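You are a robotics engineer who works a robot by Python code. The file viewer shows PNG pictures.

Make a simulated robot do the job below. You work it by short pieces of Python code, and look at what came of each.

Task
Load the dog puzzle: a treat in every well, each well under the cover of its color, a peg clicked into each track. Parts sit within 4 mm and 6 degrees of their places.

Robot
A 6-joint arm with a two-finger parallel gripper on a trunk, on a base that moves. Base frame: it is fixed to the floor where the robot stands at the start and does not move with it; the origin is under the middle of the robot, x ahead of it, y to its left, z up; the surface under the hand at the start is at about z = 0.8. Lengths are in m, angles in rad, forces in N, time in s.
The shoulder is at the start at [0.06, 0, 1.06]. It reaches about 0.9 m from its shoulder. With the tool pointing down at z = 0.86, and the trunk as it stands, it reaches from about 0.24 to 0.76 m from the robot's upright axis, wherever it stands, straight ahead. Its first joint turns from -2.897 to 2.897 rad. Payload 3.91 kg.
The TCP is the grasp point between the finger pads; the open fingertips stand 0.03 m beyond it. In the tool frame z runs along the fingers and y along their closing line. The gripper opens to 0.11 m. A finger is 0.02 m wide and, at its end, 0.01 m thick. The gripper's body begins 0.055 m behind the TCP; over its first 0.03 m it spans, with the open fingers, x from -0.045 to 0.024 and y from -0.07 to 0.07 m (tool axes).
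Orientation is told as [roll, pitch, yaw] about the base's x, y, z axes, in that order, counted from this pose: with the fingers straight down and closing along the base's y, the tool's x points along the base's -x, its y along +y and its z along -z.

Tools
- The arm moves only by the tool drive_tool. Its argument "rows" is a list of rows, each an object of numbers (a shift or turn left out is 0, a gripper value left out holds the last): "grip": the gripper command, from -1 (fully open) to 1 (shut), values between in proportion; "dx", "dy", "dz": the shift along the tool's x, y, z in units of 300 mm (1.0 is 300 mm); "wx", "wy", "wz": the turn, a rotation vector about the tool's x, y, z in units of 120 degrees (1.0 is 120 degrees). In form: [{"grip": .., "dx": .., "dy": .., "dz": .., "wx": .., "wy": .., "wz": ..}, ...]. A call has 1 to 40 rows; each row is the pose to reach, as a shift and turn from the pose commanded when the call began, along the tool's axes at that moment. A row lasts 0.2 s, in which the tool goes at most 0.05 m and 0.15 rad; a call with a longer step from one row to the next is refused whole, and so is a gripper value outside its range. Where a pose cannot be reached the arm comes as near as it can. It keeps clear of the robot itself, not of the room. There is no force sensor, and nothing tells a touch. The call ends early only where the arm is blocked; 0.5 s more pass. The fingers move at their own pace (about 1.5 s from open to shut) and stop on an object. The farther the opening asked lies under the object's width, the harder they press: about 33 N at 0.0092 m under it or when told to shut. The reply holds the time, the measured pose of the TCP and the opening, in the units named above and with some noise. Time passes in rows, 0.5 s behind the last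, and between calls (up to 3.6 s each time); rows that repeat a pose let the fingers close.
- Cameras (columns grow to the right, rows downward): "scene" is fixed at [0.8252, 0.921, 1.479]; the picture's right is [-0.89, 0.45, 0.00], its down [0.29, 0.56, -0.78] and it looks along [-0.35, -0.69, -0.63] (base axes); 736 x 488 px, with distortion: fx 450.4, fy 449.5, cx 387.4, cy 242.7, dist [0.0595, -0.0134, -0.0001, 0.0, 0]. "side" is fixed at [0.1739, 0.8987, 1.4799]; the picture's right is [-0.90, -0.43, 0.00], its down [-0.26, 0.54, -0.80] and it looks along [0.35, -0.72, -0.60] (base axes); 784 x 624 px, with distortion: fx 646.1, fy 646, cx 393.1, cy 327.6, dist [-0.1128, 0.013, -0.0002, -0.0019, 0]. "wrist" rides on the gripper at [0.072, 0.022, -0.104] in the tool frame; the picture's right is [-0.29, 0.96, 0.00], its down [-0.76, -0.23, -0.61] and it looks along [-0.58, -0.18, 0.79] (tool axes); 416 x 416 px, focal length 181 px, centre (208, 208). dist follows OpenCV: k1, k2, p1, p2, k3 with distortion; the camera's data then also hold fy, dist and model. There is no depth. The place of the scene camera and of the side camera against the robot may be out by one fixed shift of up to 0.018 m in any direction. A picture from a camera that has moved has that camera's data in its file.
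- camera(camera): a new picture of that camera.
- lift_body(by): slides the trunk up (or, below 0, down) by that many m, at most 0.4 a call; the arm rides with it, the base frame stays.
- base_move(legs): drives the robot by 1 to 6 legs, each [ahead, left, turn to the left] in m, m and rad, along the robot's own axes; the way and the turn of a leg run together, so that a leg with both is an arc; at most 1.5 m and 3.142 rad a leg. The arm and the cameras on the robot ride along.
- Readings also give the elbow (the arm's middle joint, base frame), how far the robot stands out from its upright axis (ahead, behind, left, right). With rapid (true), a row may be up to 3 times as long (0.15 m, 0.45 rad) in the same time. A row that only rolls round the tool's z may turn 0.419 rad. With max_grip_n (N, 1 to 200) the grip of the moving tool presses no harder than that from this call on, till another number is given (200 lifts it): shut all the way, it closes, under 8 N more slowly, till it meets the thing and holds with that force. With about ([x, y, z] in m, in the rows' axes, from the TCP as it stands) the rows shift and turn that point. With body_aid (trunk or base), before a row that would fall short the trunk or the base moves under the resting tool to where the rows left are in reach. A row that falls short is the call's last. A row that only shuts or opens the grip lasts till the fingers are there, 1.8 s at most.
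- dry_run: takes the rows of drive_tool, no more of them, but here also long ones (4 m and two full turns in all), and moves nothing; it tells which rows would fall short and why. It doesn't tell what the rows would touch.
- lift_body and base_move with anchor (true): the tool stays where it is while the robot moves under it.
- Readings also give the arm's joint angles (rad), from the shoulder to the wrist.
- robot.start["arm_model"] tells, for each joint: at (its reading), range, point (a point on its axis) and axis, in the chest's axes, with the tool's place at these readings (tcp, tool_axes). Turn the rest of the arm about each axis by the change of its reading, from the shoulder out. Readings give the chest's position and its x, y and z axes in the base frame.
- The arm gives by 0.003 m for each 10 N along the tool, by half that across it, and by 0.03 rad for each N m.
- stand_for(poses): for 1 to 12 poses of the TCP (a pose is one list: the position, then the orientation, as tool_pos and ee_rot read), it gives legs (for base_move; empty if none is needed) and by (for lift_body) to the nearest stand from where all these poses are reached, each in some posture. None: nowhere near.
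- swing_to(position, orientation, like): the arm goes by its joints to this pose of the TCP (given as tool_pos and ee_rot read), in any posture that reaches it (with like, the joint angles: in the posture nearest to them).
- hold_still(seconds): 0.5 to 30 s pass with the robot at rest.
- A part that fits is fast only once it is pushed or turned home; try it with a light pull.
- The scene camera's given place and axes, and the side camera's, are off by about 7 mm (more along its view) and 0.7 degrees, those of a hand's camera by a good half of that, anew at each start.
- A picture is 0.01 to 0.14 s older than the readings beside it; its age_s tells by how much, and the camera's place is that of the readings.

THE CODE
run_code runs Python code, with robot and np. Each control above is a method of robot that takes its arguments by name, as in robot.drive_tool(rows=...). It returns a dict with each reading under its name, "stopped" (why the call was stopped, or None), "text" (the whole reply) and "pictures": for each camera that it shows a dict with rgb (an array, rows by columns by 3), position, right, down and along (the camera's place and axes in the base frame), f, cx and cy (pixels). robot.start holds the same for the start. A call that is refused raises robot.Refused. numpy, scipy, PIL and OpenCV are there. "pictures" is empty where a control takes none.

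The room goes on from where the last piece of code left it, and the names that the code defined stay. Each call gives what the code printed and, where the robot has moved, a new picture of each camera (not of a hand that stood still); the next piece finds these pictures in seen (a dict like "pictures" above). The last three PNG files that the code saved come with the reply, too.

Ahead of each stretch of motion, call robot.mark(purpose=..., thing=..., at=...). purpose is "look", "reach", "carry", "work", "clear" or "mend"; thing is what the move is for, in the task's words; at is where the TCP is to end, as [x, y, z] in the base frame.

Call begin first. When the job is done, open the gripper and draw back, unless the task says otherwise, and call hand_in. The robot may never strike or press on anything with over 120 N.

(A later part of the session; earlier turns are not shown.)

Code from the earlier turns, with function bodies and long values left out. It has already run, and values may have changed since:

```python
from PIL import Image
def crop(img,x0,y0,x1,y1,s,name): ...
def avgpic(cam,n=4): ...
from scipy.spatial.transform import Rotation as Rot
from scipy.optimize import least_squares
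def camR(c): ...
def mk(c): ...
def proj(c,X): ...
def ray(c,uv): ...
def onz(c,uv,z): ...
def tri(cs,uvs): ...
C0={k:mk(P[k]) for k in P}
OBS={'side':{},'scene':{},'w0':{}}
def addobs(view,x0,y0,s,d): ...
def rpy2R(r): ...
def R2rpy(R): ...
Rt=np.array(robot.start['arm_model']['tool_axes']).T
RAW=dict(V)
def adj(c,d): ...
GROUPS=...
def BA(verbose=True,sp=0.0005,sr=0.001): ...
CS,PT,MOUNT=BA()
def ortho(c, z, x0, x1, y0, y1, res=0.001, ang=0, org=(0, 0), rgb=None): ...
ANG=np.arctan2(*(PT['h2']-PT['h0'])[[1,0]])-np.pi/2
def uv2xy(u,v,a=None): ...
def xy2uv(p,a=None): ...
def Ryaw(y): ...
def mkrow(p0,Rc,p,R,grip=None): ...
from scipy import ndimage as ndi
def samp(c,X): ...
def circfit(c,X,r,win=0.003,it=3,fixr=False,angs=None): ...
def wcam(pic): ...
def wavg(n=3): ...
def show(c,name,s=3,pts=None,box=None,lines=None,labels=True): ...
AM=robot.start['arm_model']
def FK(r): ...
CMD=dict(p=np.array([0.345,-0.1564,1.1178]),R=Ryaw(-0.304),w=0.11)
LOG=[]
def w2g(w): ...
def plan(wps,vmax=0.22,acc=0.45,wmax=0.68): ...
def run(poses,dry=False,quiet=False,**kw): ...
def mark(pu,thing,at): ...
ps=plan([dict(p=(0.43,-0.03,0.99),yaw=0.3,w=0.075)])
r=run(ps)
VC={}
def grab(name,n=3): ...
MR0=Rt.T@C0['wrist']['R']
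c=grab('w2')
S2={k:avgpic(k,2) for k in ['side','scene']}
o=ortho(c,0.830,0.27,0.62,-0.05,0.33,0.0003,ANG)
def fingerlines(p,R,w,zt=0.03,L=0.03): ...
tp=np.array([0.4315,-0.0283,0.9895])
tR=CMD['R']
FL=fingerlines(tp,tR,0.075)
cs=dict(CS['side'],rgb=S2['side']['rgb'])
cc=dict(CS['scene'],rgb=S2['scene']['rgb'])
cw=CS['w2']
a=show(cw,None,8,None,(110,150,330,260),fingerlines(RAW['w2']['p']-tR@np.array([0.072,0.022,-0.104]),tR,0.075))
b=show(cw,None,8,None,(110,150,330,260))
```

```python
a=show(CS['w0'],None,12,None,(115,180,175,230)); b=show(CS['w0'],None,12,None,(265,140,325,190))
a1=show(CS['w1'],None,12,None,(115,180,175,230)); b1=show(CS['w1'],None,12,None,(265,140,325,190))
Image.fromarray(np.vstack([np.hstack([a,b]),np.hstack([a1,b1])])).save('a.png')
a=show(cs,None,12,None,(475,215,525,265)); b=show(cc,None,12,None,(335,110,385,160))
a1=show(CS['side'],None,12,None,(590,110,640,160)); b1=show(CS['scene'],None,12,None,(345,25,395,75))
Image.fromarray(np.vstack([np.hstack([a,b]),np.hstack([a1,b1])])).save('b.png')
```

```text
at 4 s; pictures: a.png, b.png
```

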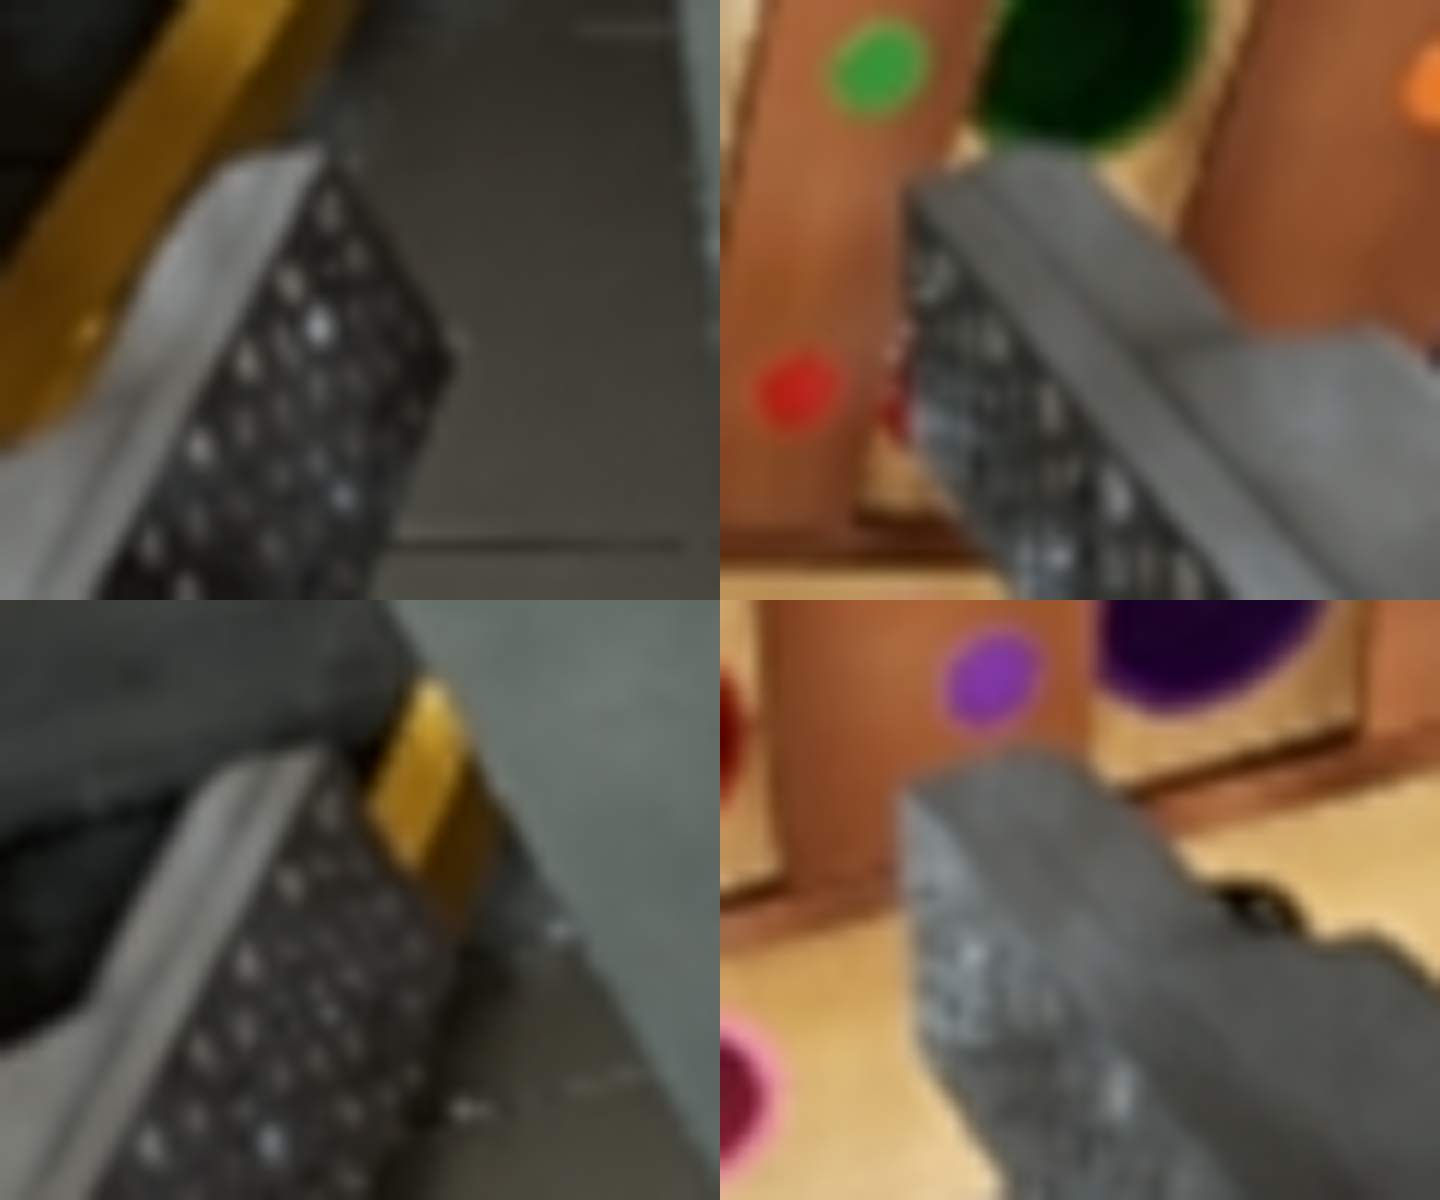

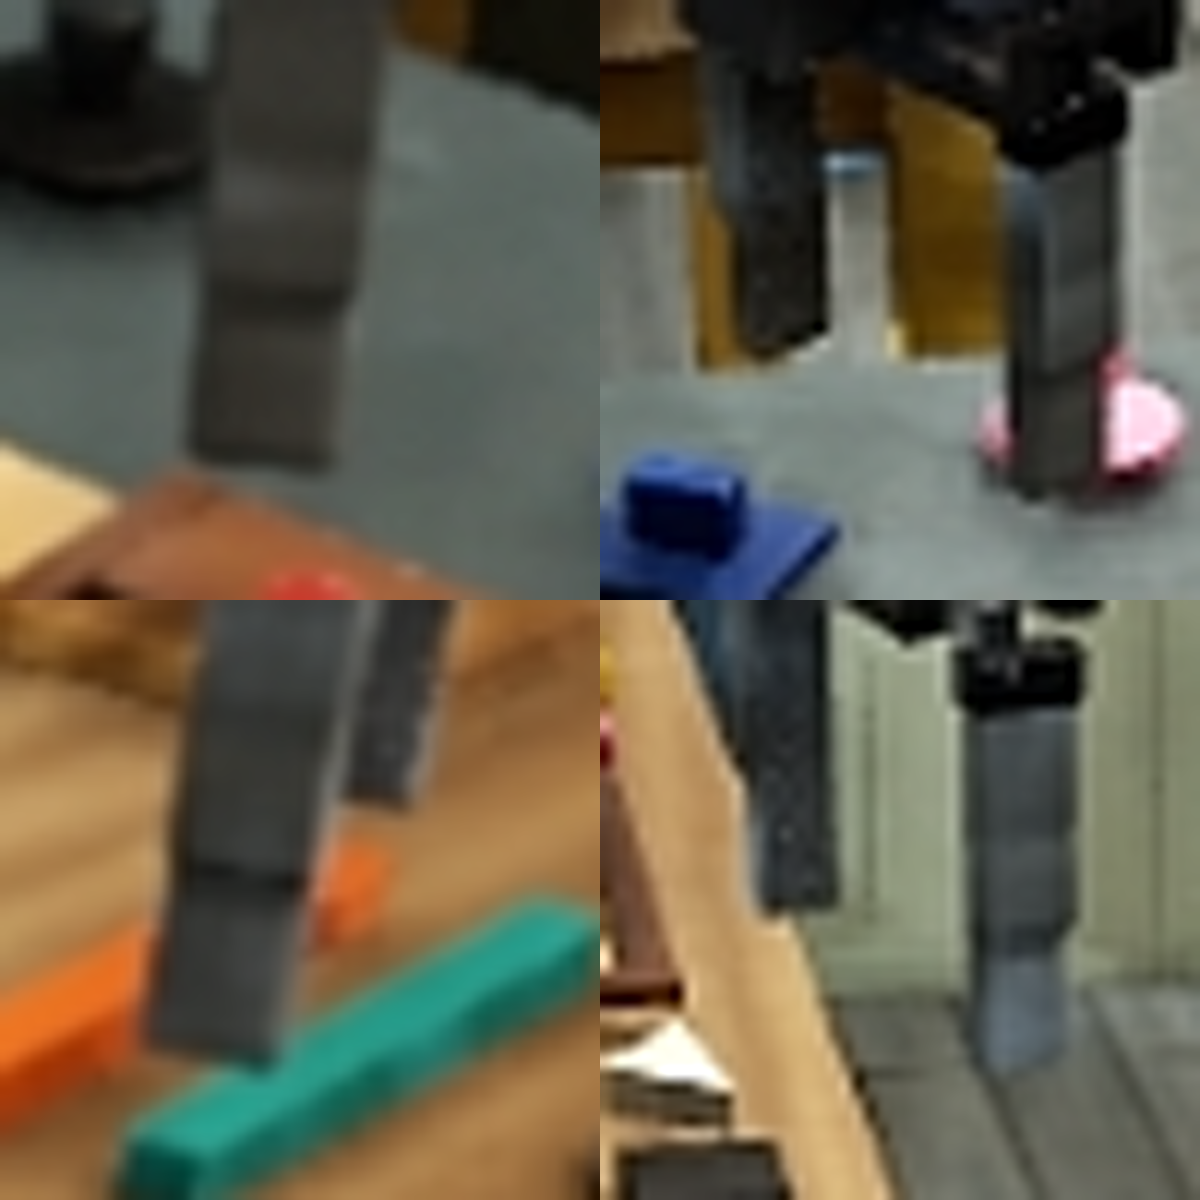

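```python
MP0=np.array([0.072,0.022,-0.104])
TRK={'red':(0,1),'green':(0,0),'purple':(1,1),'orange':(1,0),'yellow':(2,1),'blue':(2,0)}
RND={'pink':0,'black':1,'teal':2}
# board params: x,y,z of h1, angle, pitch, u1,u2,u3, dot v (lip), lip dz, dot v (round)
BP=np.array([0.4002,0.0185,0.8302,ANG,0.102,0.039,0.101,0.179,-0.040,0.011,-0.041])
def bpts(b):
    L={}
    for i in range(3): L['h%d'%i]=(0,(i-1)*b[4],0)
    for n,(i,j) in TRK.items():
        L['w_'+n]=(b[5+j],(i-1)*b[4],0); L['d_'+n]=(b[5+j],(i-1)*b[4]+b[8],b[9])
    for n,i in RND.items():
        L['w_'+n]=(b[7],(i-1)*b[4],0); L['d_'+n]=(b[7],(i-1)*b[4]+b[10],0)
    c,s=np.cos(b[3]),np.sin(b[3])
    return {n:b[:3]+np.array([c*l[0]-s*l[1],s*l[0]+c*l[1],l[2]]) for n,l in L.items()}
def B2W(u,v,z=0,b=None):
    b=BP if b is None else b; c,s=np.cos(b[3]),np.sin(b[3]); return b[:3]+np.array([c*u-s*v,s*u+c*v,z])
def W2B(X,b=None):
    b=BP if b is None else b; c,s=np.cos(b[3]),np.sin(b[3]); d=np.asarray(X)-b[:3]
    return np.stack([c*d[...,0]+s*d[...,1],-s*d[...,0]+c*d[...,1],d[...,2]],-1)
def autoobs(view,c,names,verbose=True):
    OBS.setdefault(view,{}); B=bpts(BP); out=[]
    for n in names:
        r0={'d':0.0077,'h':0.007,'w':0.0213}[n[0]]
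        X,r,e=circfit(c,B[n],r0,win=0.0035 if n[0]!='w' else 0.002,it=4)
        ok=e<0.00025 and (abs(r-r0)<0.0014 or (n[0]=='w' and abs(r-0.018)<0.0008))
        if ok: OBS[view][n]=proj(c,X)
        out.append('%s%s r%.1f e%.2f d(%.1f,%.1f)'%(n,'' if ok else ' NO',r*1e3,e*1e3,*((X-B[n])[:2]*1e3)))
    if verbose: print(view,'; '.join(out))
def toolfromcam(c):
    R=c['R']@MR0.T; return c['p']-R@MP0,R
TP={}   # view -> measured tool pose
def settool(view,r=None):
    p,R=toolfromcam(RAW[view])
    if r is not None:
        p=(p+np.array(r['tool_pos']))/2
        R=Rot.from_rotvec(0.3*Rot.from_matrix(rpy2R(r['ee_rot'])@R.T).as_rotvec()).as_matrix()@R
    TP[view]=(p,R)
settool('w0',robot.start); settool('w1',dict(tool_pos=[0.3455,-0.1557,1.1177],ee_rot=[0.002,0,-0.304])); settool('w2',LOG[-1]['r'])
# finger corner observations: (camera, pose view, w, side, inner(0)/outer(1), x sign, uv)
FO=[('w',None,0.11,-1,0,1,(142.5,191.9)),('w',None,0.11,-1,0,-1,(153.2,210.2)),('w',None,0.11,1,0,1,(280.2,155.5)),('w',None,0.11,1,0,-1,(281.3,177.5)),
('w',None,0.075,-1,0,1,(161.1,187.25)),('w',None,0.075,-1,0,-1,(170.75,205.0)),('w',None,0.075,1,0,1,(256.4,162.0)),
('side','w2',0.075,1,1,-1,(475+188/12,215+460/12)),('side','w2',0.075,1,1,1,(475+333/12,215+472/12)),
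('side','w0',0.11,1,1,-1,(590+138/12,110+450/12)),('side','w0',0.11,1,1,1,(590+275/12,110+466/12)),('side','w0',0.11,-1,0,1,(590+412/12,110+208/12)),
('scene','w2',0.075,-1,0,-1,(335+160/12,110+361/12)),('scene','w2',0.075,-1,0,1,(335+232/12,110+333/12)),('scene','w2',0.075,1,1,-1,(335+433/12,110+501/12)),
('scene','w0',0.11,-1,0,-1,(345+168/12,25+320/12)),('scene','w0',0.11,-1,0,1,(345+238/12,25+305/12))]
WBASE={k:v for k,v in RAW['w0'].items() if k not in('p','R','rgb')}
def mountcam(m): return adj(dict(WBASE,p=MP0,R=MR0),m)
def camat(p,R,m,rgb=None):
    c=mountcam(m); return dict(c,p=p+R@c['p'],R=R@c['R'],rgb=rgb)
def BA2(verbose=True,sp=0.0006,sr=0.0015):
    global BP,CS,PT,MOUNT,TPA,FP
    views=list(OBS); wv=[v for v in views if v[0]=='w']; BN=bpts(BP)
    names=[n for n in sorted(set(k for v in OBS.values() for k in v)) if n not in BN and sum(n in OBS[v] for v in views)>=2]
    X0=np.array([PT[n] if n in PT else tri([CS[v] for v in views if n in OBS[v]],[OBS[v][n] for v in views if n in OBS[v]]) for n in names])
    nb=35+6*len(wv)
    def unpack(x):
        o={};T={}
        for i,v in enumerate(['side','scene']):
            c=adj(RAW[v],x[6*i:6*i+6]); c['p']=c['p']+x[12:15]; o[v]=c
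        for i,v in enumerate(wv):
            d=x[35+6*i:41+6*i]; T[v]=(TP[v][0]+d[:3],Rot.from_rotvec(d[3:]).as_matrix()@TP[v][1]); o[v]=camat(*T[v],x[15:21],RAW[v]['rgb'])
        Q=bpts(x[21:32]); Q.update({n:x[nb+3*i:nb+3*i+3] for i,n in enumerate(names)})
        return o,T,Q
    def fres(x,cs,T):
        r=[]; mc=mountcam(x[15:21])
        for cam,v,w,sg,o,xs,uv in FO:
            X=np.array([xs*x[32],sg*(w/2+x[33]+o*x[34]),0.03])
            r.append((proj(mc,X)-uv) if cam=='w' else (proj(cs[cam],T[v][0]+T[v][1]@X)-uv))
        return np.array(r)
    def res(x):
        cs,T,Q=unpack(x); r=[]
        for v in views:
            ns=[n for n in OBS[v] if n in Q]
            if ns: r.append(((proj(cs[v],np.array([Q[n] for n in ns]))-np.array([OBS[v][n] for n in ns]))/np.array([0.15 if n in BN and v[0]=='w' else 0.3 for n in ns])[:,None]).ravel())
        r.append(fres(x,cs,T).ravel()/0.4)
        s=np.array([.005,.005,.008,.008,.008,.008])
        r+= [x[:6]/s,x[6:12]/s,x[12:15]/0.01,x[15:18]/[0.003,0.003,0.006],x[18:21]/0.006,(x[32:35]-[0.01,0,0.008])/[0.0005,0.001,0.002]]
        for i in range(len(wv)): r+=[x[35+6*i:38+6*i]/sp,x[38+6*i:41+6*i]/sr]
        for g in ['treat','knob']:
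            z=np.array([Q[n][2] for n in GROUPS[g] if n in Q]); r.append((z-z.mean())/0.0003)
        return np.concatenate(r)
    s=least_squares(res,np.r_[np.zeros(21),BP,0.01,0,0.008,np.zeros(6*len(wv)),X0.ravel()],loss='soft_l1',f_scale=2,x_scale='jac')
    x=s.x; cs,T,Q=unpack(x); sd=np.sqrt(np.diag(np.linalg.inv(s.jac.T@s.jac)))
    BP=x[21:32].copy(); CS=cs; PT=Q; MOUNT=x[15:21].copy(); TPA=T; FP=x[32:35]
    print('mount',x[15:21],sd[15:21],'cam in tool',mountcam(MOUNT)['p']); print('board',BP,'\n sd',sd[21:32],'finger',FP)
    if verbose:
        print('side',x[:6],'scene',x[6:12],'shift',x[12:15]); print('finger res',fres(x,cs,T).round(1).tolist())
        for i,v in enumerate(wv): print(v,x[35+6*i:41+6*i]*1e3)
        for v in views: print(v,{n:round(float(np.linalg.norm(proj(cs[v],Q[n])-OBS[v][n])),1) for n in OBS[v] if n in Q})
autoobs('w1',CS['w1'],['h0','h1','h2','d_green','d_red','d_orange','d_purple','d_blue','d_yellow','d_pink','d_teal','w_pink','w_teal','w_green','w_red','w_orange'])
autoobs('w2',CS['w2'],['h0','h1','h2','d_green','d_red','d_orange','d_purple','d_blue','d_yellow','d_pink','d_teal','d_black','w_black','w_teal','w_green','w_red','w_orange','w_purple'])
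BA2()
```

```text
w1 h0 r6.5 e0.06 d(-1.5,0.1); h1 r6.7 e0.10 d(-2.2,-0.9); h2 r6.8 e0.10 d(-2.8,-2.1); d_green r7.3 e0.11 d(-2.1,0.0); d_red r7.4 e0.07 d(-2.6,0.3); d_orange r8.1 e0.11 d(-2.9,-0.9); d_purple r8.0 e0.10 d(-3.5,-0.6); d_blue r7.6 e0.09 d(-3.4,-2.2); d_yellow r8.3 e0.21 d(-4.1,-1.9); d_pink r7.4 e0.13 d(-3.5,1.5); d_teal r6.4 e0.14 d(-4.3,-0.8); w_pink r18.3 e0.17 d(-1.6,0.6); w_teal NO r19.7 e0.12 d(-2.5,-0.5); w_green r20.8 e0.18 d(-1.8,0.6); w_red r20.4 e0.11 d(-2.0,0.5); w_orange NO r19.3 e0.33 d(-0.5,0.2)
w2 h0 r7.1 e0.08 d(-2.1,-0.6); h1 r6.9 e0.08 d(-2.0,-0.3); h2 r7.0 e0.07 d(-2.1,-0.6); d_green r7.8 e0.08 d(-2.5,-1.3); d_red r7.8 e0.08 d(-1.9,-1.6); d_orange r8.1 e0.07 d(-2.5,-0.9); d_purple r8.2 e0.04 d(-2.1,-1.1); d_blue r7.7 e0.11 d(-2.7,-0.9); d_yellow r8.6 e0.14 d(-2.3,-1.1); d_pink r7.8 e0.15 d(-1.7,-0.6); d_teal r6.7 e0.16 d(-1.9,-0.1); d_black r6.9 e0.11 d(-2.0,-0.3); w_black r21.1 e0.11 d(-1.9,-0.5); w_teal NO r19.7 e0.08 d(-0.8,-0.3); w_green r22.0 e0.08 d(-2.2,-0.6); w_red r21.7 e0.12 d(-2.1,-0.8); w_orange r22.0 e0.13 d(-2.3,-0.4); w_purple r21.5 e0.12 d(-2.0,-0.3)
mount [-0.0017 -0.0041  0.0044 -0.006   0.0007 -0.0046] [0.0003 0.0003 0.0006 0.0017 0.0018 0.0017] cam in tool [ 0.073   0.0206 -0.098 ]
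board [ 0.3986  0.0168  0.8295 -0.3031  0.1001  0.038   0.0991  0.1756 -0.0399  0.0108 -0.04  ] 
 sd [0.0006 0.0006 0.0009 0.0021 0.0003 0.0001 0.0003 0.0005 0.0001 0.0002 0.0002] finger [0.0096 0.0011 0.0076]
side [-0.0021 -0.0018  0.0012 -0.002   0.0033 -0.0022] scene [ 0.0002 -0.0002  0.0044 -0.0019 -0.0043 -0.01  ] shift [ 0.0068 -0.0069  0.0013]
finger res [[-0.2, 0.3], [-0.2, -0.8], [0.0, -0.2], [0.2, 0.4], [0.3, -0.2], [0.1, 0.0], [-0.3, -0.2], [-0.0, -0.1], [-0.1, -0.1], [-0.1, -0.4], [-0.1, 0.4], [-0.5, 0.2], [0.0, -0.1], [-0.1, -0.2], [0.0, 0.2], [-0.3, -0.6], [0.2, -0.3]]
w0 [-0.5693  0.04   -0.0578 -0.6889 -0.8923  0.4264]
w1 [ 0.1612 -0.003   0.1655  0.7923  0.2216 -0.6769]
w2 [ 0.3447 -0.0136 -0.1113 -0.2522  0.0484  0.7909]
side {'d_pink': 0.2, 'd_black': 0.1, 'd_teal': 0.2, 'd_red': 0.3, 'd_green': 0.1, 'd_purple': 0.1, 'd_orange': 0.1, 'd_yellow': 0.1, 'd_blue': 0.1, 'h0': 0.0, 'h1': 0.1, 'h2': 0.1, 'w_pink': 0.1, 'w_black': 0.0, 'w_teal': 0.1, 'k_pink': 0.4, 'k_teal': 0.1, 'k_black': 0.4, 't0': 0.1, 't1': 0.0, 't2': 0.1, 't3': 0.1, 't4': 0.1, 't5': 0.1, 't6': 0.1, 't7': 0.1, 't8': 0.1}
scene {'d_pink': 0.1, 'd_black': 0.1, 'd_teal': 0.2, 'd_red': 0.1, 'd_green': 0.3, 'd_purple': 0.3, 'd_orange': 0.2, 'd_yellow': 0.1, 'd_blue': 0.3, 'h0': 0.1, 'h1': 0.2, 'h2': 0.1, 'w_pink': 0.1, 'w_black': 0.2, 'w_teal': 0.1, 'k_pink': 0.3, 'k_teal': 0.1, 'k_black': 0.0, 't0': 0.0, 't1': 0.0, 't2': 0.1, 't3': 0.1, 't4': 0.1, 't5': 0.1, 't6': 0.1, 't7': 0.1, 't8': 0.1}
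w0 {'d_pink': 0.1, 'd_red': 0.2, 'd_green': 0.0, 'd_orange': 0.3, 'd_yellow': 0.1, 'd_blue': 0.1, 'h0': 0.1, 'h1': 0.1, 'h2': 0.1, 'w_pink': 0.1, 'k_pink': 0.1, 'k_black': 1.1}
w1 {'h0': 0.0, 'h1': 0.1, 'h2': 0.0, 'd_green': 0.0, 'd_red': 0.1, 'd_orange': 0.1, 'd_purple': 0.2, 'd_blue': 0.1, 'd_yellow': 0.1, 'd_pink': 0.2, 'd_teal': 0.1, 'w_pink': 0.6, 'w_green': 0.2, 'w_red': 0.2}
w2 {'h0': 0.1, 'h1': 0.1, 'h2': 0.1, 'd_green': 0.1, 'd_red': 0.1, 'd_orange': 0.1, 'd_purple': 0.0, 'd_blue': 0.1, 'd_yellow': 0.0, 'd_pink': 0.1, 'd_teal': 0.2, 'd_black': 0.1, 'w_black': 0.1, 'w_green': 0.1, 'w_red': 0.1, 'w_orange': 0.0, 'w_purple': 0.1}
at 4 s; pictures: none, as the robot has not moved
```

```python
ANG=BP[3]; YT=ANG+np.pi/2
for i in range(9): print(i,PT['t%d'%i],W2B(PT['t%d'%i]))
t=PT['t2']
ps=plan([dict(p=(t[0]-0.02,t[1]-0.025,0.95),yaw=YT,w=0.04,b=0.06),dict(p=(t[0],t[1],0.90))])
print(len(ps),run(ps,dry=True))
mark('reach','treat',ps[-1][0])
r=run(ps)
```

```text
0 [0.7668 0.219  0.8127] [ 0.2911  0.3029 -0.0169]
1 [0.7187 0.2552 0.8127] [ 0.2343  0.3231 -0.0169]
2 [0.6735 0.2649 0.8127] [ 0.1883  0.3188 -0.0168]
3 [0.778  0.2653 0.8127] [ 0.2879  0.3504 -0.0168]
4 [0.6942 0.3161 0.8127] [ 0.1928  0.3739 -0.0168]
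5 [0.7706 0.33   0.8127] [ 0.2616  0.4099 -0.0169]
6 [0.8213 0.3179 0.8127] [ 0.3136  0.4135 -0.0168]
7 [0.8236 0.3631 0.8127] [ 0.3023  0.4574 -0.0169]
8 [0.7234 0.3813 0.8127] [ 0.2012  0.4449 -0.0169]
12 every row is in reach
t 7.5 n 12 cmd [0.6735 0.2649 0.9   ] err mm [0.1 0.2 1.5] fk [-0.9  0.8  1.8] rot mrad [2. 4. 0.] w 0.0401 chest z 1.061 stopped None
at 8 s; pictures: scene, wrist, side
```

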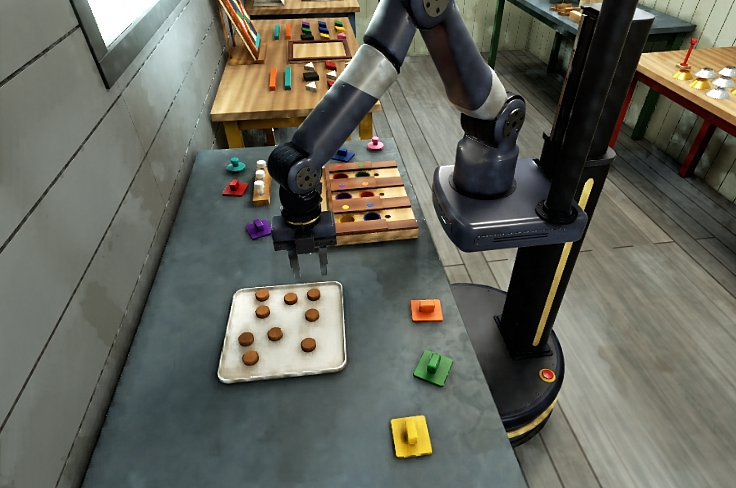

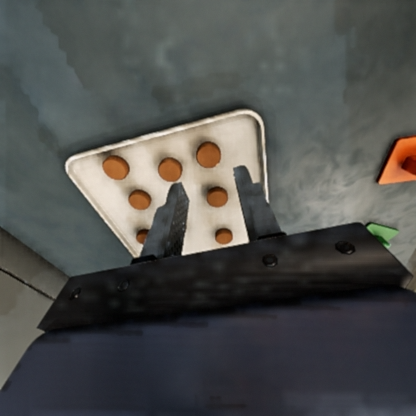

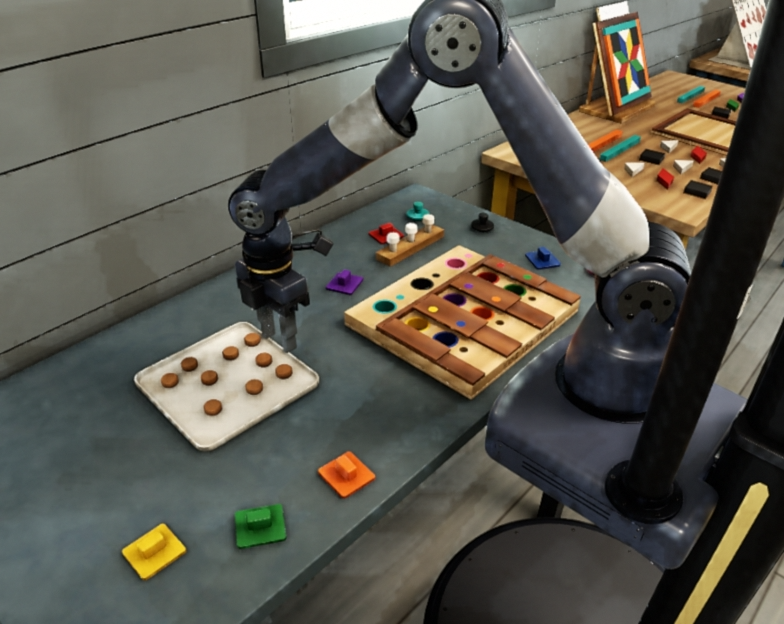

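```python
def grab(name,n=2,r=None):
    p=avgpic('wrist',n); RAW[name]=mk(p); VC[name]=dict(CMD); settool(name,LOG[-1]['r'])
    CS[name]=camat(*TP[name],MOUNT,RAW[name]['rgb'])
    print(name,'tool-cmd mm',((TP[name][0]-CMD['p'])*1e3).round(1),'mrad',(Rot.from_matrix(TP[name][1]@CMD['R'].T).as_rotvec()*1e3).round(1))
    return CS[name]
def ring(c,r,z,n=40):
    th=np.linspace(0,2*np.pi,n,endpoint=False); return np.stack([c[0]+r*np.cos(th),c[1]+r*np.sin(th),np.full(n,z)],-1)
from scipy.spatial import ConvexHull
def samp2(img,uv):
    return np.stack([ndi.map_coordinates(img[...,k],[uv[...,1]-0.5,uv[...,0]-0.5],order=1,mode='nearest') for k in range(img.shape[-1])],-1)
def edgepts(c,Vx,win=2.0,feat=None,step=0.8,keep=None):
    """edge points near the outline of the convex hull of Vx: returns (i,j,t,normal,measured point,strength)"""
    q=proj(c,Vx); h=ConvexHull(q).vertices; h2=np.roll(h,-1)
    L=np.linalg.norm(q[h2]-q[h],axis=1); cum=np.r_[0,np.cumsum(L)]
    s=np.arange(step/2,cum[-1],step); k=np.searchsorted(cum,s)-1; t=(s-cum[k])/L[k]
    i,j=h[k],h2[k]; p=q[i]*(1-t[:,None])+q[j]*t[:,None]; d=(q[j]-q[i])/L[k][:,None]; n=np.stack([d[:,1],-d[:,0]],-1)
    o=np.linspace(-win,win,33)
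    img=c['rgb'].astype(np.float32); img=img if feat is None else feat(img)[...,None]
    I=samp2(img,p[:,None]+n[:,None]*o[None,:,None])
    G=np.gradient(ndi.gaussian_filter1d(I,2,axis=1,mode='nearest'),axis=1)/(o[1]-o[0])
    g=np.linalg.norm(G,axis=-1) if feat is None else np.clip(-G[...,0],0,None)
    w=np.clip(g-0.5*g.max(1,keepdims=True),0,None)+1e-9
    e=(w*o).sum(1)/w.sum(1); m=p+n*e[:,None]; st=g.max(1)
    ok=st>0.3*np.median(st)
    if keep is not None: ok&=keep(m,n)
    return i[ok],j[ok],t[ok],n[ok],m[ok],st[ok]
def silfit(cams,model,x0,prior=None,wins=(3,2,1.5,1.5),feat=None,keep=None,ret=False):
    x=np.array(x0,float); x0=x.copy()
    for win in wins:
        parts=model(x); parts=parts if isinstance(parts,list) else [parts]
        E=[[edgepts(c,Vx,win,feat,keep=(None if keep is None else (lambda m,n,c=c,k=k:keep(c,k,m,n,x)))) for k,Vx in enumerate(parts)] for c in cams]
        def f(x,split=False):
            parts=model(x); parts=parts if isinstance(parts,list) else [parts]; r=[]
            for c,Ec in zip(cams,E):
                rc=[]
                for Vx,(i,j,t,n,m,st) in zip(parts,Ec):
                    q=proj(c,Vx); rc.append(((q[i]*(1-t[:,None])+q[j]*t[:,None]-m)*n).sum(1))
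                r.append(np.concatenate(rc))
            if split: return r
            if prior is not None: r.append((x-x0)/np.array(prior)*0.3)
            return np.concatenate(r)
        x=least_squares(f,x,loss='cauchy',f_scale=0.3,x_scale=np.where(np.abs(x0)>=0,0.001,1)).x
    return x,[round(float(np.median(np.abs(r))),2) for r in f(x,True)]
c=grab('w3')
brown=lambda I:-(I[...,2])
def cyl(x): return np.vstack([ring(x,x[3],x[2]),ring(x,x[3],x[2]-x[4])])
for i in range(9):
    t=PT['t%d'%i]
    x,e=silfit([CS['side'],CS['scene']],cyl,[*t,0.013,0.01],feat=brown)
    s=''
    if i in (0,1,2,3,4,8):
        y,e2=silfit([c],lambda y:cyl([y[0],y[1],x[2],y[2],x[4]]),x[[0,1,3]],feat=brown); s=(y,(y[:2]-x[:2])*1e3,e2)
    print(i,x,e,s)
show(c,'a.png',6,None,(60,100,280,260),[ring(PT['t%d'%i],0.013,0.8127) for i in range(9)])
```

```text
w3 tool-cmd mm [0.7 0.5 1.4] mrad [1.4 3.  2.1]
0 [0.7674 0.2195 0.813  0.0134 0.0088] [0.09, 0.2] (array([0.7699, 0.2188, 0.0132]), array([ 2.4423, -0.7035]), [0.17])
1 [0.7189 0.2553 0.8131 0.0132 0.0087] [0.14, 0.1] (array([0.7205, 0.2547, 0.0133]), array([ 1.5635, -0.5559]), [0.08])
2 [0.6738 0.2649 0.8129 0.0133 0.0087] [0.11, 0.12] (array([0.6747, 0.2646, 0.0133]), array([ 0.8888, -0.3193]), [0.09])
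3 [0.7781 0.2654 0.8131 0.0133 0.0084] [0.1, 0.12] (array([0.7807, 0.2649, 0.0133]), array([ 2.5572, -0.5195]), [0.12])
4 [0.6948 0.3163 0.8129 0.0133 0.0083] [0.11, 0.1] (array([0.696 , 0.3165, 0.0134]), array([1.2126, 0.1756]), [0.08])
5 [0.7716 0.3299 0.8129 0.0132 0.0088] [0.12, 0.16] 
6 [0.822  0.3178 0.8128 0.0133 0.0084] [0.09, 0.12] 
7 [0.8244 0.3631 0.8125 0.0134 0.0081] [0.12, 0.12] 
8 [0.7241 0.3816 0.8128 0.0133 0.0083] [0.09, 0.1] (array([0.7257, 0.3828, 0.0132]), array([1.6197, 1.2183]), [0.11])
at 8 s; pictures: a.png
```

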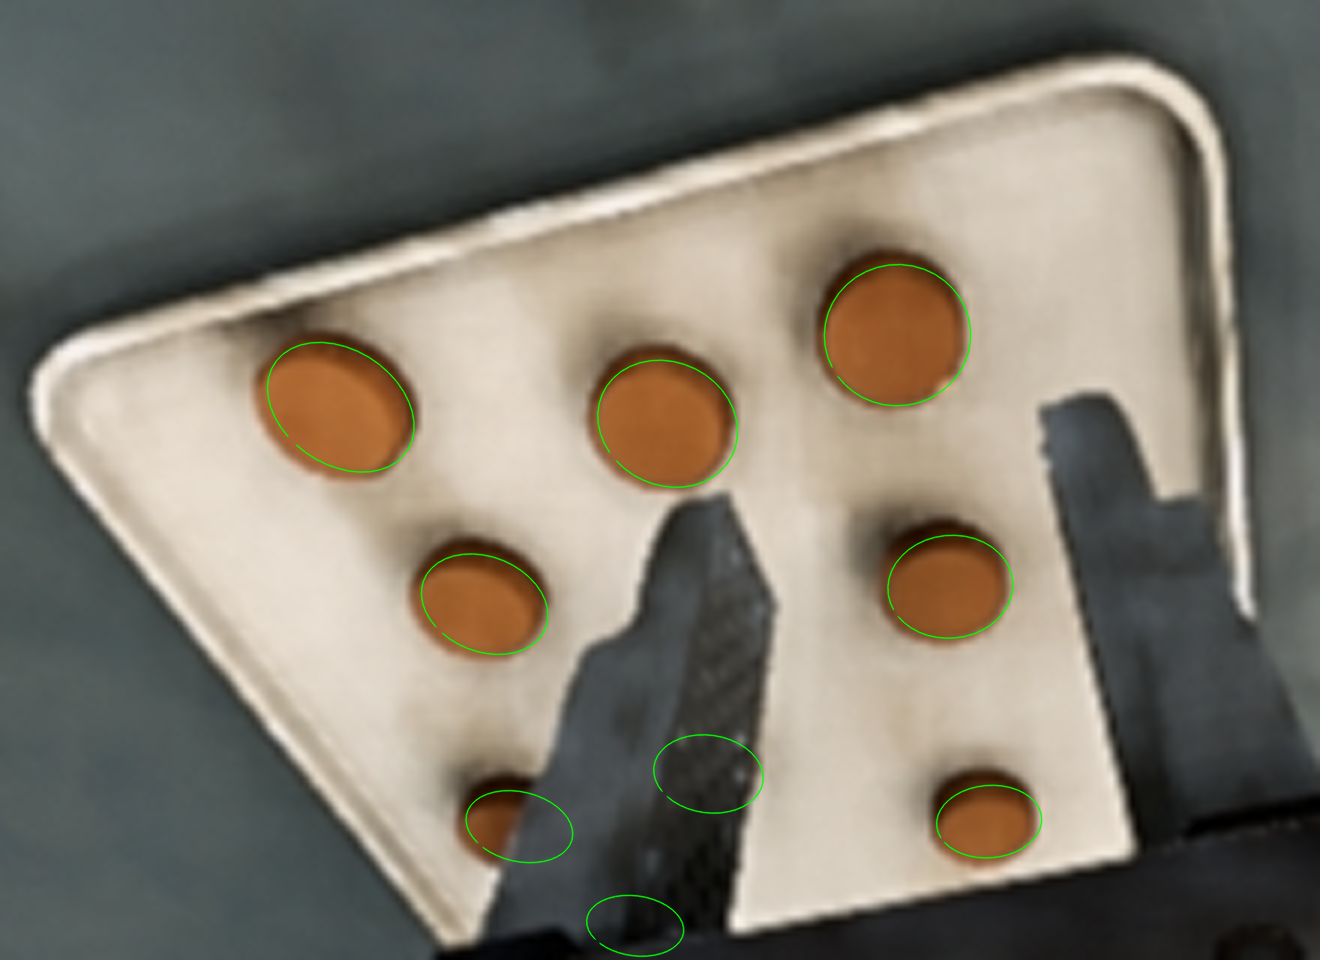

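```python
OBS['w3']={}
for i in range(9):
    t=PT['t%d'%i]
    for v in ['side','scene']+(['w3'] if i in (0,1,2,3,4,8) else []):
        y,e2=silfit([CS[v]],lambda y:cyl([y[0],y[1],0.813,y[2],0.009]),[t[0],t[1],0.0133],feat=brown)
        OBS[v]['t%d'%i]=proj(CS[v],[y[0],y[1],0.813])
FO+=[('w',None,0.04,-1,0,1,(60+728/6,100+492/6)),('w',None,0.04,-1,0,-1,(60+777/6,100+604/6)),('w',None,0.04,1,0,1,(60+1039/6,100+409/6))]
BA2()
for i in range(9): print(i,PT['t%d'%i])
S3={k:avgpic(k,2) for k in ['side','scene']}
cs=dict(CS['side'],rgb=S3['side']['rgb']); cc=dict(CS['scene'],rgb=S3['scene']['rgb'])
FL=fingerlines(*TPA['w3'],0.04)
a=show(cs,None,12,None,(250,310,310,360),FL); b=show(cc,None,12,None,(280,240,340,290),FL)
a1=show(cs,None,12,None,(250,310,310,360)); b1=show(cc,None,12,None,(280,240,340,290))
Image.fromarray(np.vstack([np.hstack([a,b]),np.hstack([a1,b1])])).save('b.png')
```

```text
mount [-0.0016 -0.0043  0.0047 -0.0066  0.0003 -0.0034] [0.0003 0.0003 0.0005 0.0016 0.0017 0.0014] cam in tool [ 0.073   0.0206 -0.0977]
board [ 0.399   0.0165  0.83   -0.3045  0.0999  0.038   0.099   0.1754 -0.0399  0.0108 -0.0399] 
 sd [0.0004 0.0005 0.0007 0.0017 0.0002 0.0001 0.0002 0.0003 0.0001 0.0002 0.0002] finger [0.0096 0.0011 0.0074]
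side [-0.0023 -0.0015  0.0013 -0.0026  0.0034 -0.0006] scene [-0.     -0.001   0.0045 -0.0035 -0.0036 -0.009 ] shift [ 0.0075 -0.0083  0.0025]
finger res [[-0.2, 0.5], [-0.3, -0.6], [0.1, -0.2], [0.3, 0.3], [0.3, -0.0], [0.2, 0.1], [-0.3, -0.2], [-0.0, -0.1], [-0.1, -0.1], [-0.2, -0.4], [-0.2, 0.4], [-0.6, 0.2], [0.1, -0.1], [-0.1, -0.1], [0.0, 0.2], [-0.3, -0.6], [0.2, -0.3], [-0.0, -0.1], [0.1, -0.1], [-0.2, -0.2]]
w0 [-0.5994  0.157  -0.0157 -0.624  -0.991   0.3073]
w1 [ 0.2155  0.0025  0.2565  0.8577  0.1431 -0.803 ]
w2 [ 0.5435 -0.2934  0.2355 -0.5857 -0.1332  0.7186]
w3 [-0.1988  0.1556 -0.5172 -0.014   0.4495 -0.1083]
side {'d_pink': 0.2, 'd_black': 0.1, 'd_teal': 0.1, 'd_red': 0.4, 'd_green': 0.1, 'd_purple': 0.1, 'd_orange': 0.1, 'd_yellow': 0.1, 'd_blue': 0.1, 'h0': 0.0, 'h1': 0.1, 'h2': 0.1, 'w_pink': 0.1, 'w_black': 0.1, 'w_teal': 0.1, 'k_pink': 0.3, 'k_teal': 0.1, 'k_black': 0.4, 't0': 0.1, 't1': 0.0, 't2': 0.1, 't3': 0.1, 't4': 0.0, 't5': 0.0, 't6': 0.0, 't7': 0.1, 't8': 0.1}
scene {'d_pink': 0.2, 'd_black': 0.1, 'd_teal': 0.1, 'd_red': 0.1, 'd_green': 0.3, 'd_purple': 0.3, 'd_orange': 0.2, 'd_yellow': 0.1, 'd_blue': 0.3, 'h0': 0.1, 'h1': 0.2, 'h2': 0.0, 'w_pink': 0.1, 'w_black': 0.1, 'w_teal': 0.1, 'k_pink': 0.3, 'k_teal': 0.1, 'k_black': 0.0, 't0': 0.1, 't1': 0.1, 't2': 0.1, 't3': 0.2, 't4': 0.1, 't5': 0.0, 't6': 0.0, 't7': 0.1, 't8': 0.0}
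w0 {'d_pink': 0.1, 'd_red': 0.2, 'd_green': 0.0, 'd_orange': 0.3, 'd_yellow': 0.1, 'd_blue': 0.1, 'h0': 0.1, 'h1': 0.2, 'h2': 0.1, 'w_pink': 0.1, 'k_pink': 0.1, 'k_black': 1.1}
w1 {'h0': 0.0, 'h1': 0.1, 'h2': 0.0, 'd_green': 0.0, 'd_red': 0.1, 'd_orange': 0.1, 'd_purple': 0.2, 'd_blue': 0.1, 'd_yellow': 0.1, 'd_pink': 0.2, 'd_teal': 0.1, 'w_pink': 0.6, 'w_green': 0.2, 'w_red': 0.2}
w2 {'h0': 0.1, 'h1': 0.1, 'h2': 0.1, 'd_green': 0.1, 'd_red': 0.1, 'd_orange': 0.1, 'd_purple': 0.0, 'd_blue': 0.1, 'd_yellow': 0.0, 'd_pink': 0.1, 'd_teal': 0.2, 'd_black': 0.1, 'w_black': 0.1, 'w_green': 0.1, 'w_red': 0.1, 'w_orange': 0.0, 'w_purple': 0.1}
w3 {'t0': 0.1, 't1': 0.0, 't2': 0.1, 't3': 0.1, 't4': 0.0, 't8': 0.1}
0 [0.768  0.2187 0.8143]
1 [0.7194 0.2544 0.8142]
2 [0.6741 0.2643 0.8142]
3 [0.7789 0.2644 0.8143]
4 [0.6954 0.3156 0.8142]
5 [0.7721 0.3292 0.8142]
6 [0.8225 0.3169 0.8143]
7 [0.8249 0.3622 0.8142]
8 [0.7247 0.3809 0.8144]
at 8 s; pictures: b.png
```

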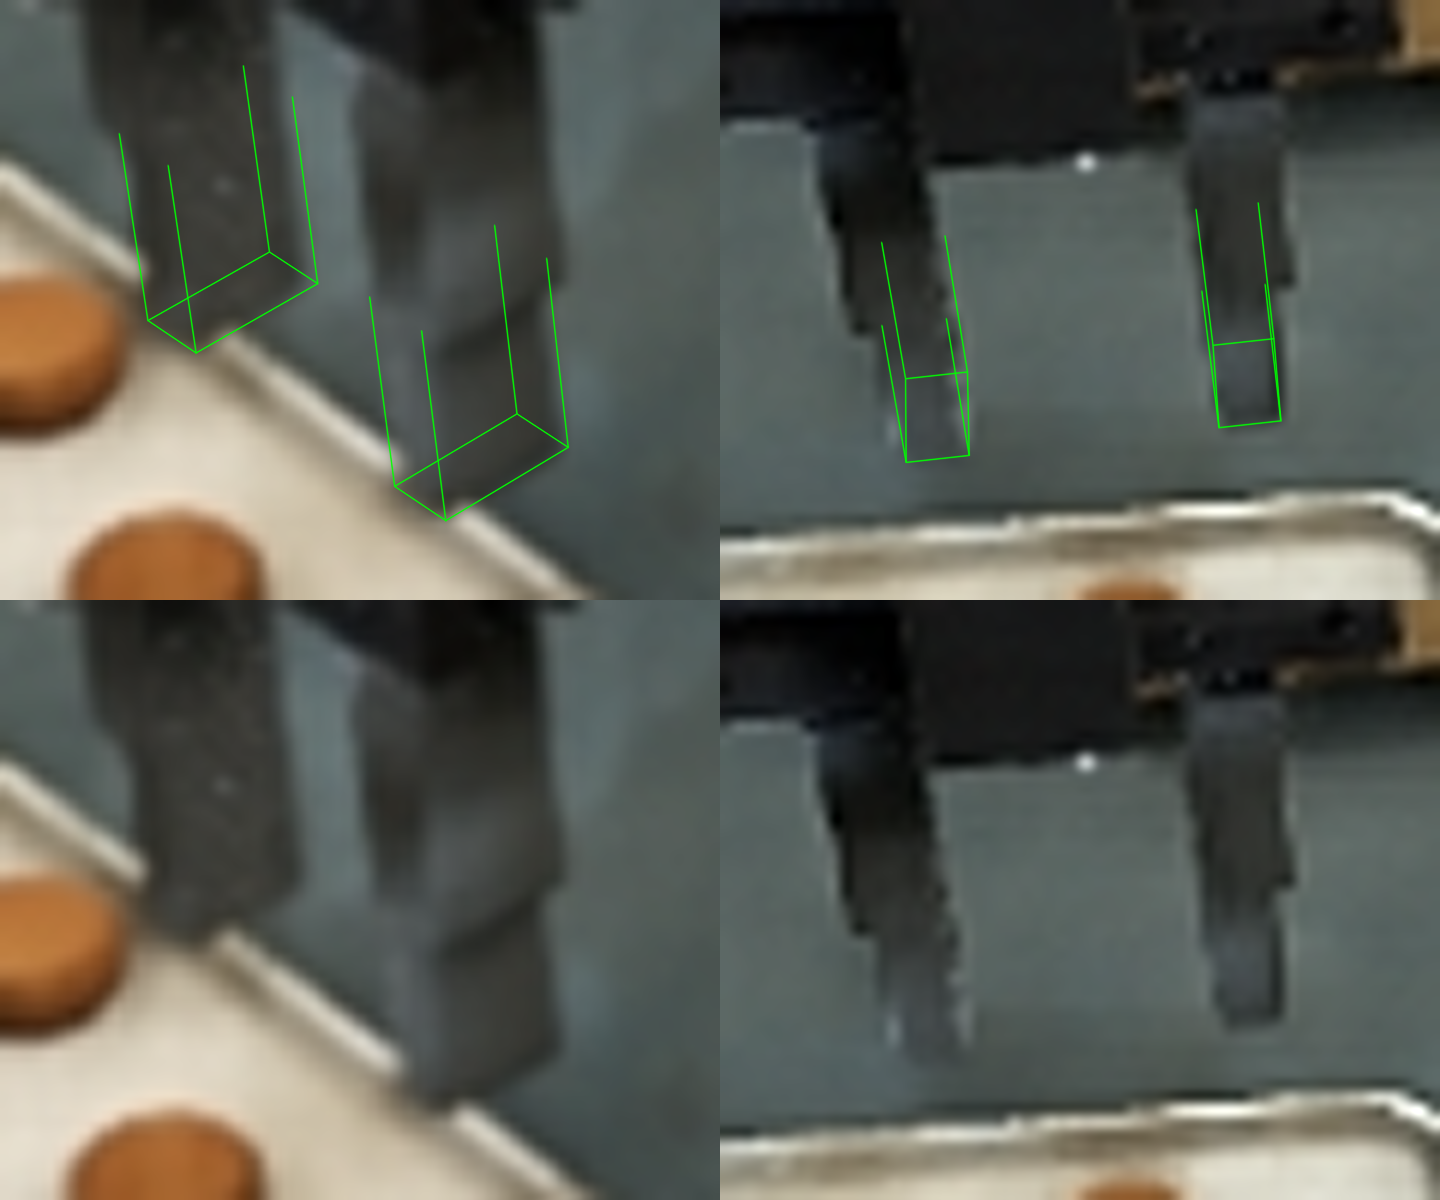

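```python
ANG=BP[3]; YT=ANG+np.pi/2
def gripto(w): return (CMD['p'].copy(),CMD['R'].copy(),w)
def withgrip(ps,w): return ps+[(ps[-1][0],ps[-1][1],w)]
t=PT['t2']; g=np.array([t[0],t[1],0.836])
ps=withgrip(plan([dict(p=(t[0],t[1],0.86),w=0.036,b=0),dict(p=g,v=0.07)]),0.022)
mark('reach','treat',g); r=run(ps)
G1=avgpic('wrist',1)
assert 0.0235<r['width']<0.029
wl=PT['w_teal']; e=np.array([wl[0],wl[1],0.863])
ps=plan([dict(p=(g[0],g[1],0.90),b=(0.05,0.06)),dict(p=(e[0],e[1],0.90),b=(0.06,0.025)),dict(p=e,v=0.09)])
mark('carry','treat',e); r=run(ps)
c=grab('w4')
a=show(camat(*toolfromcam(mk(G1)),MOUNT,G1['rgb']),None,5,None,(130,110,300,250)); b=show(c,None,5,None,(130,110,300,250),[ring(wl,0.018,0.83)])
Image.fromarray(np.hstack([a,b])).save('a.png')
```

```text
t 9.3 n 6 cmd [0.6741 0.2643 0.836 ] err mm [1.  0.7 0.7] fk [-1.5  0.7  1.5] rot mrad [-5.  4.  2.] w 0.0252 chest z 1.061 stopped None
t 11.6 n 10 cmd [0.5963 0.0592 0.863 ] err mm [-0.9  0.2 -0.7] fk [-0.   1.4 -0.3] rot mrad [0. 1. 2.] w 0.0252 chest z 1.0592 stopped None
w4 tool-cmd mm [-0.6  0.1  0.9] mrad [0.5 1.5 0.5]
at 12 s; pictures: scene, wrist, side, a.png
```

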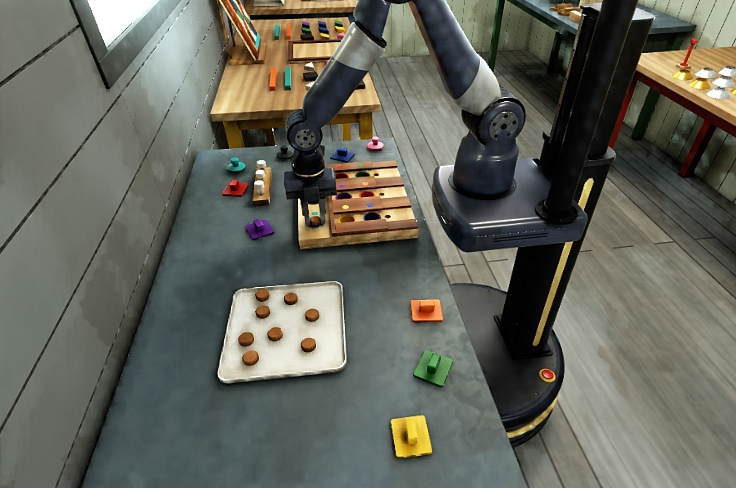

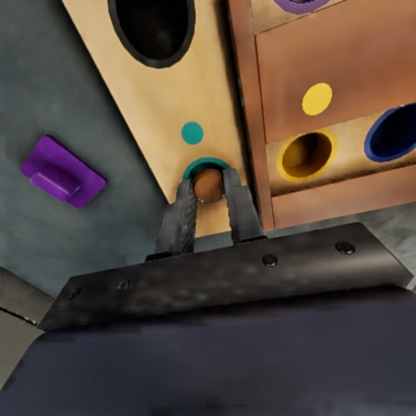

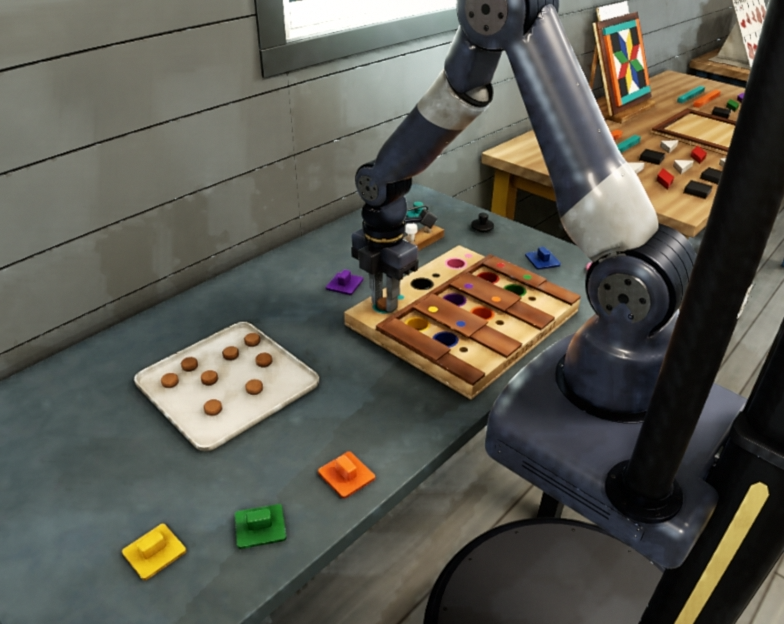

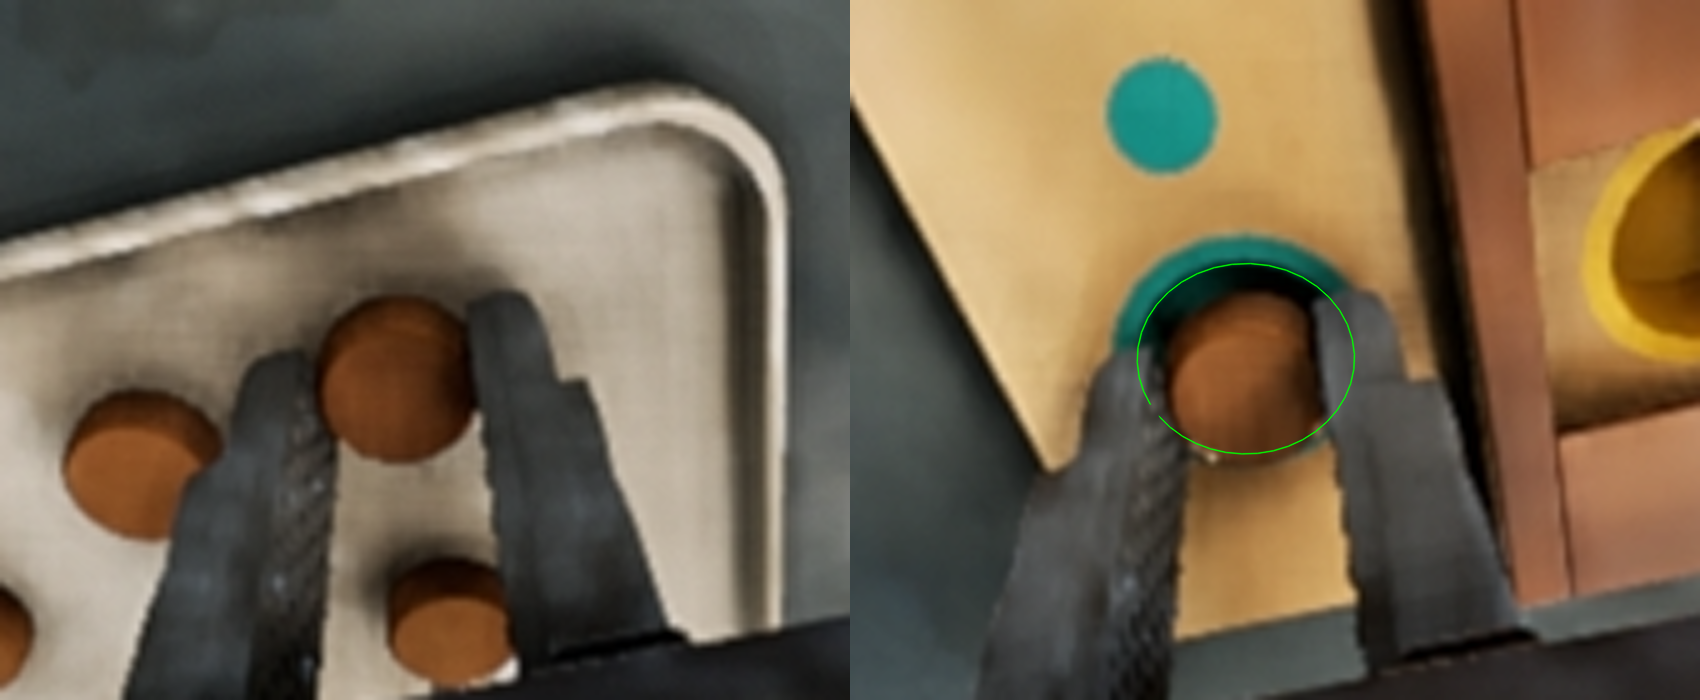

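```python
def release(thing,w,rise,toward=None,lead=0.02):
    p=CMD['p'].copy(); first=[gripto(w)]; w0=CMD['w']; CMD['w']=w
    top=p+[0,0,rise]
    if toward is None: ps=plan([dict(p=top)])
    else:
        d=np.array([toward[0]-p[0],toward[1]-p[1],0]); d/=np.linalg.norm(d)
        ps=plan([dict(p=top-[0,0,0.006],b=(0.012,0.012)),dict(p=top+d*lead)])
    CMD['w']=w0
    mark('clear',thing,ps[-1][0]); return run(first+ps)
autoobs('w4',CS['w4'],['d_teal','d_yellow'])
r=release('treat',0.036,0.04,PT['t1'])
c=grab('w5')
show(c,'a.png',4,PT,(60,0,416,250),[ring(PT['w_teal'],0.018,0.83)])
```

```text
w4 d_teal r7.6 e0.04 d(-0.3,-1.2); d_yellow r8.0 e0.04 d(-0.6,-1.0)
t 13.2 n 5 cmd [0.607  0.0761 0.903 ] err mm [0.3 0.9 1.1] fk [-0.2  1.   0.3] rot mrad [-2.  2.  2.] w 0.0361 chest z 1.0592 stopped None
w5 tool-cmd mm [0.6 0.3 1.6] mrad [-0.8  2.1  1.6]
at 13 s; pictures: scene, wrist, side, a.png
```

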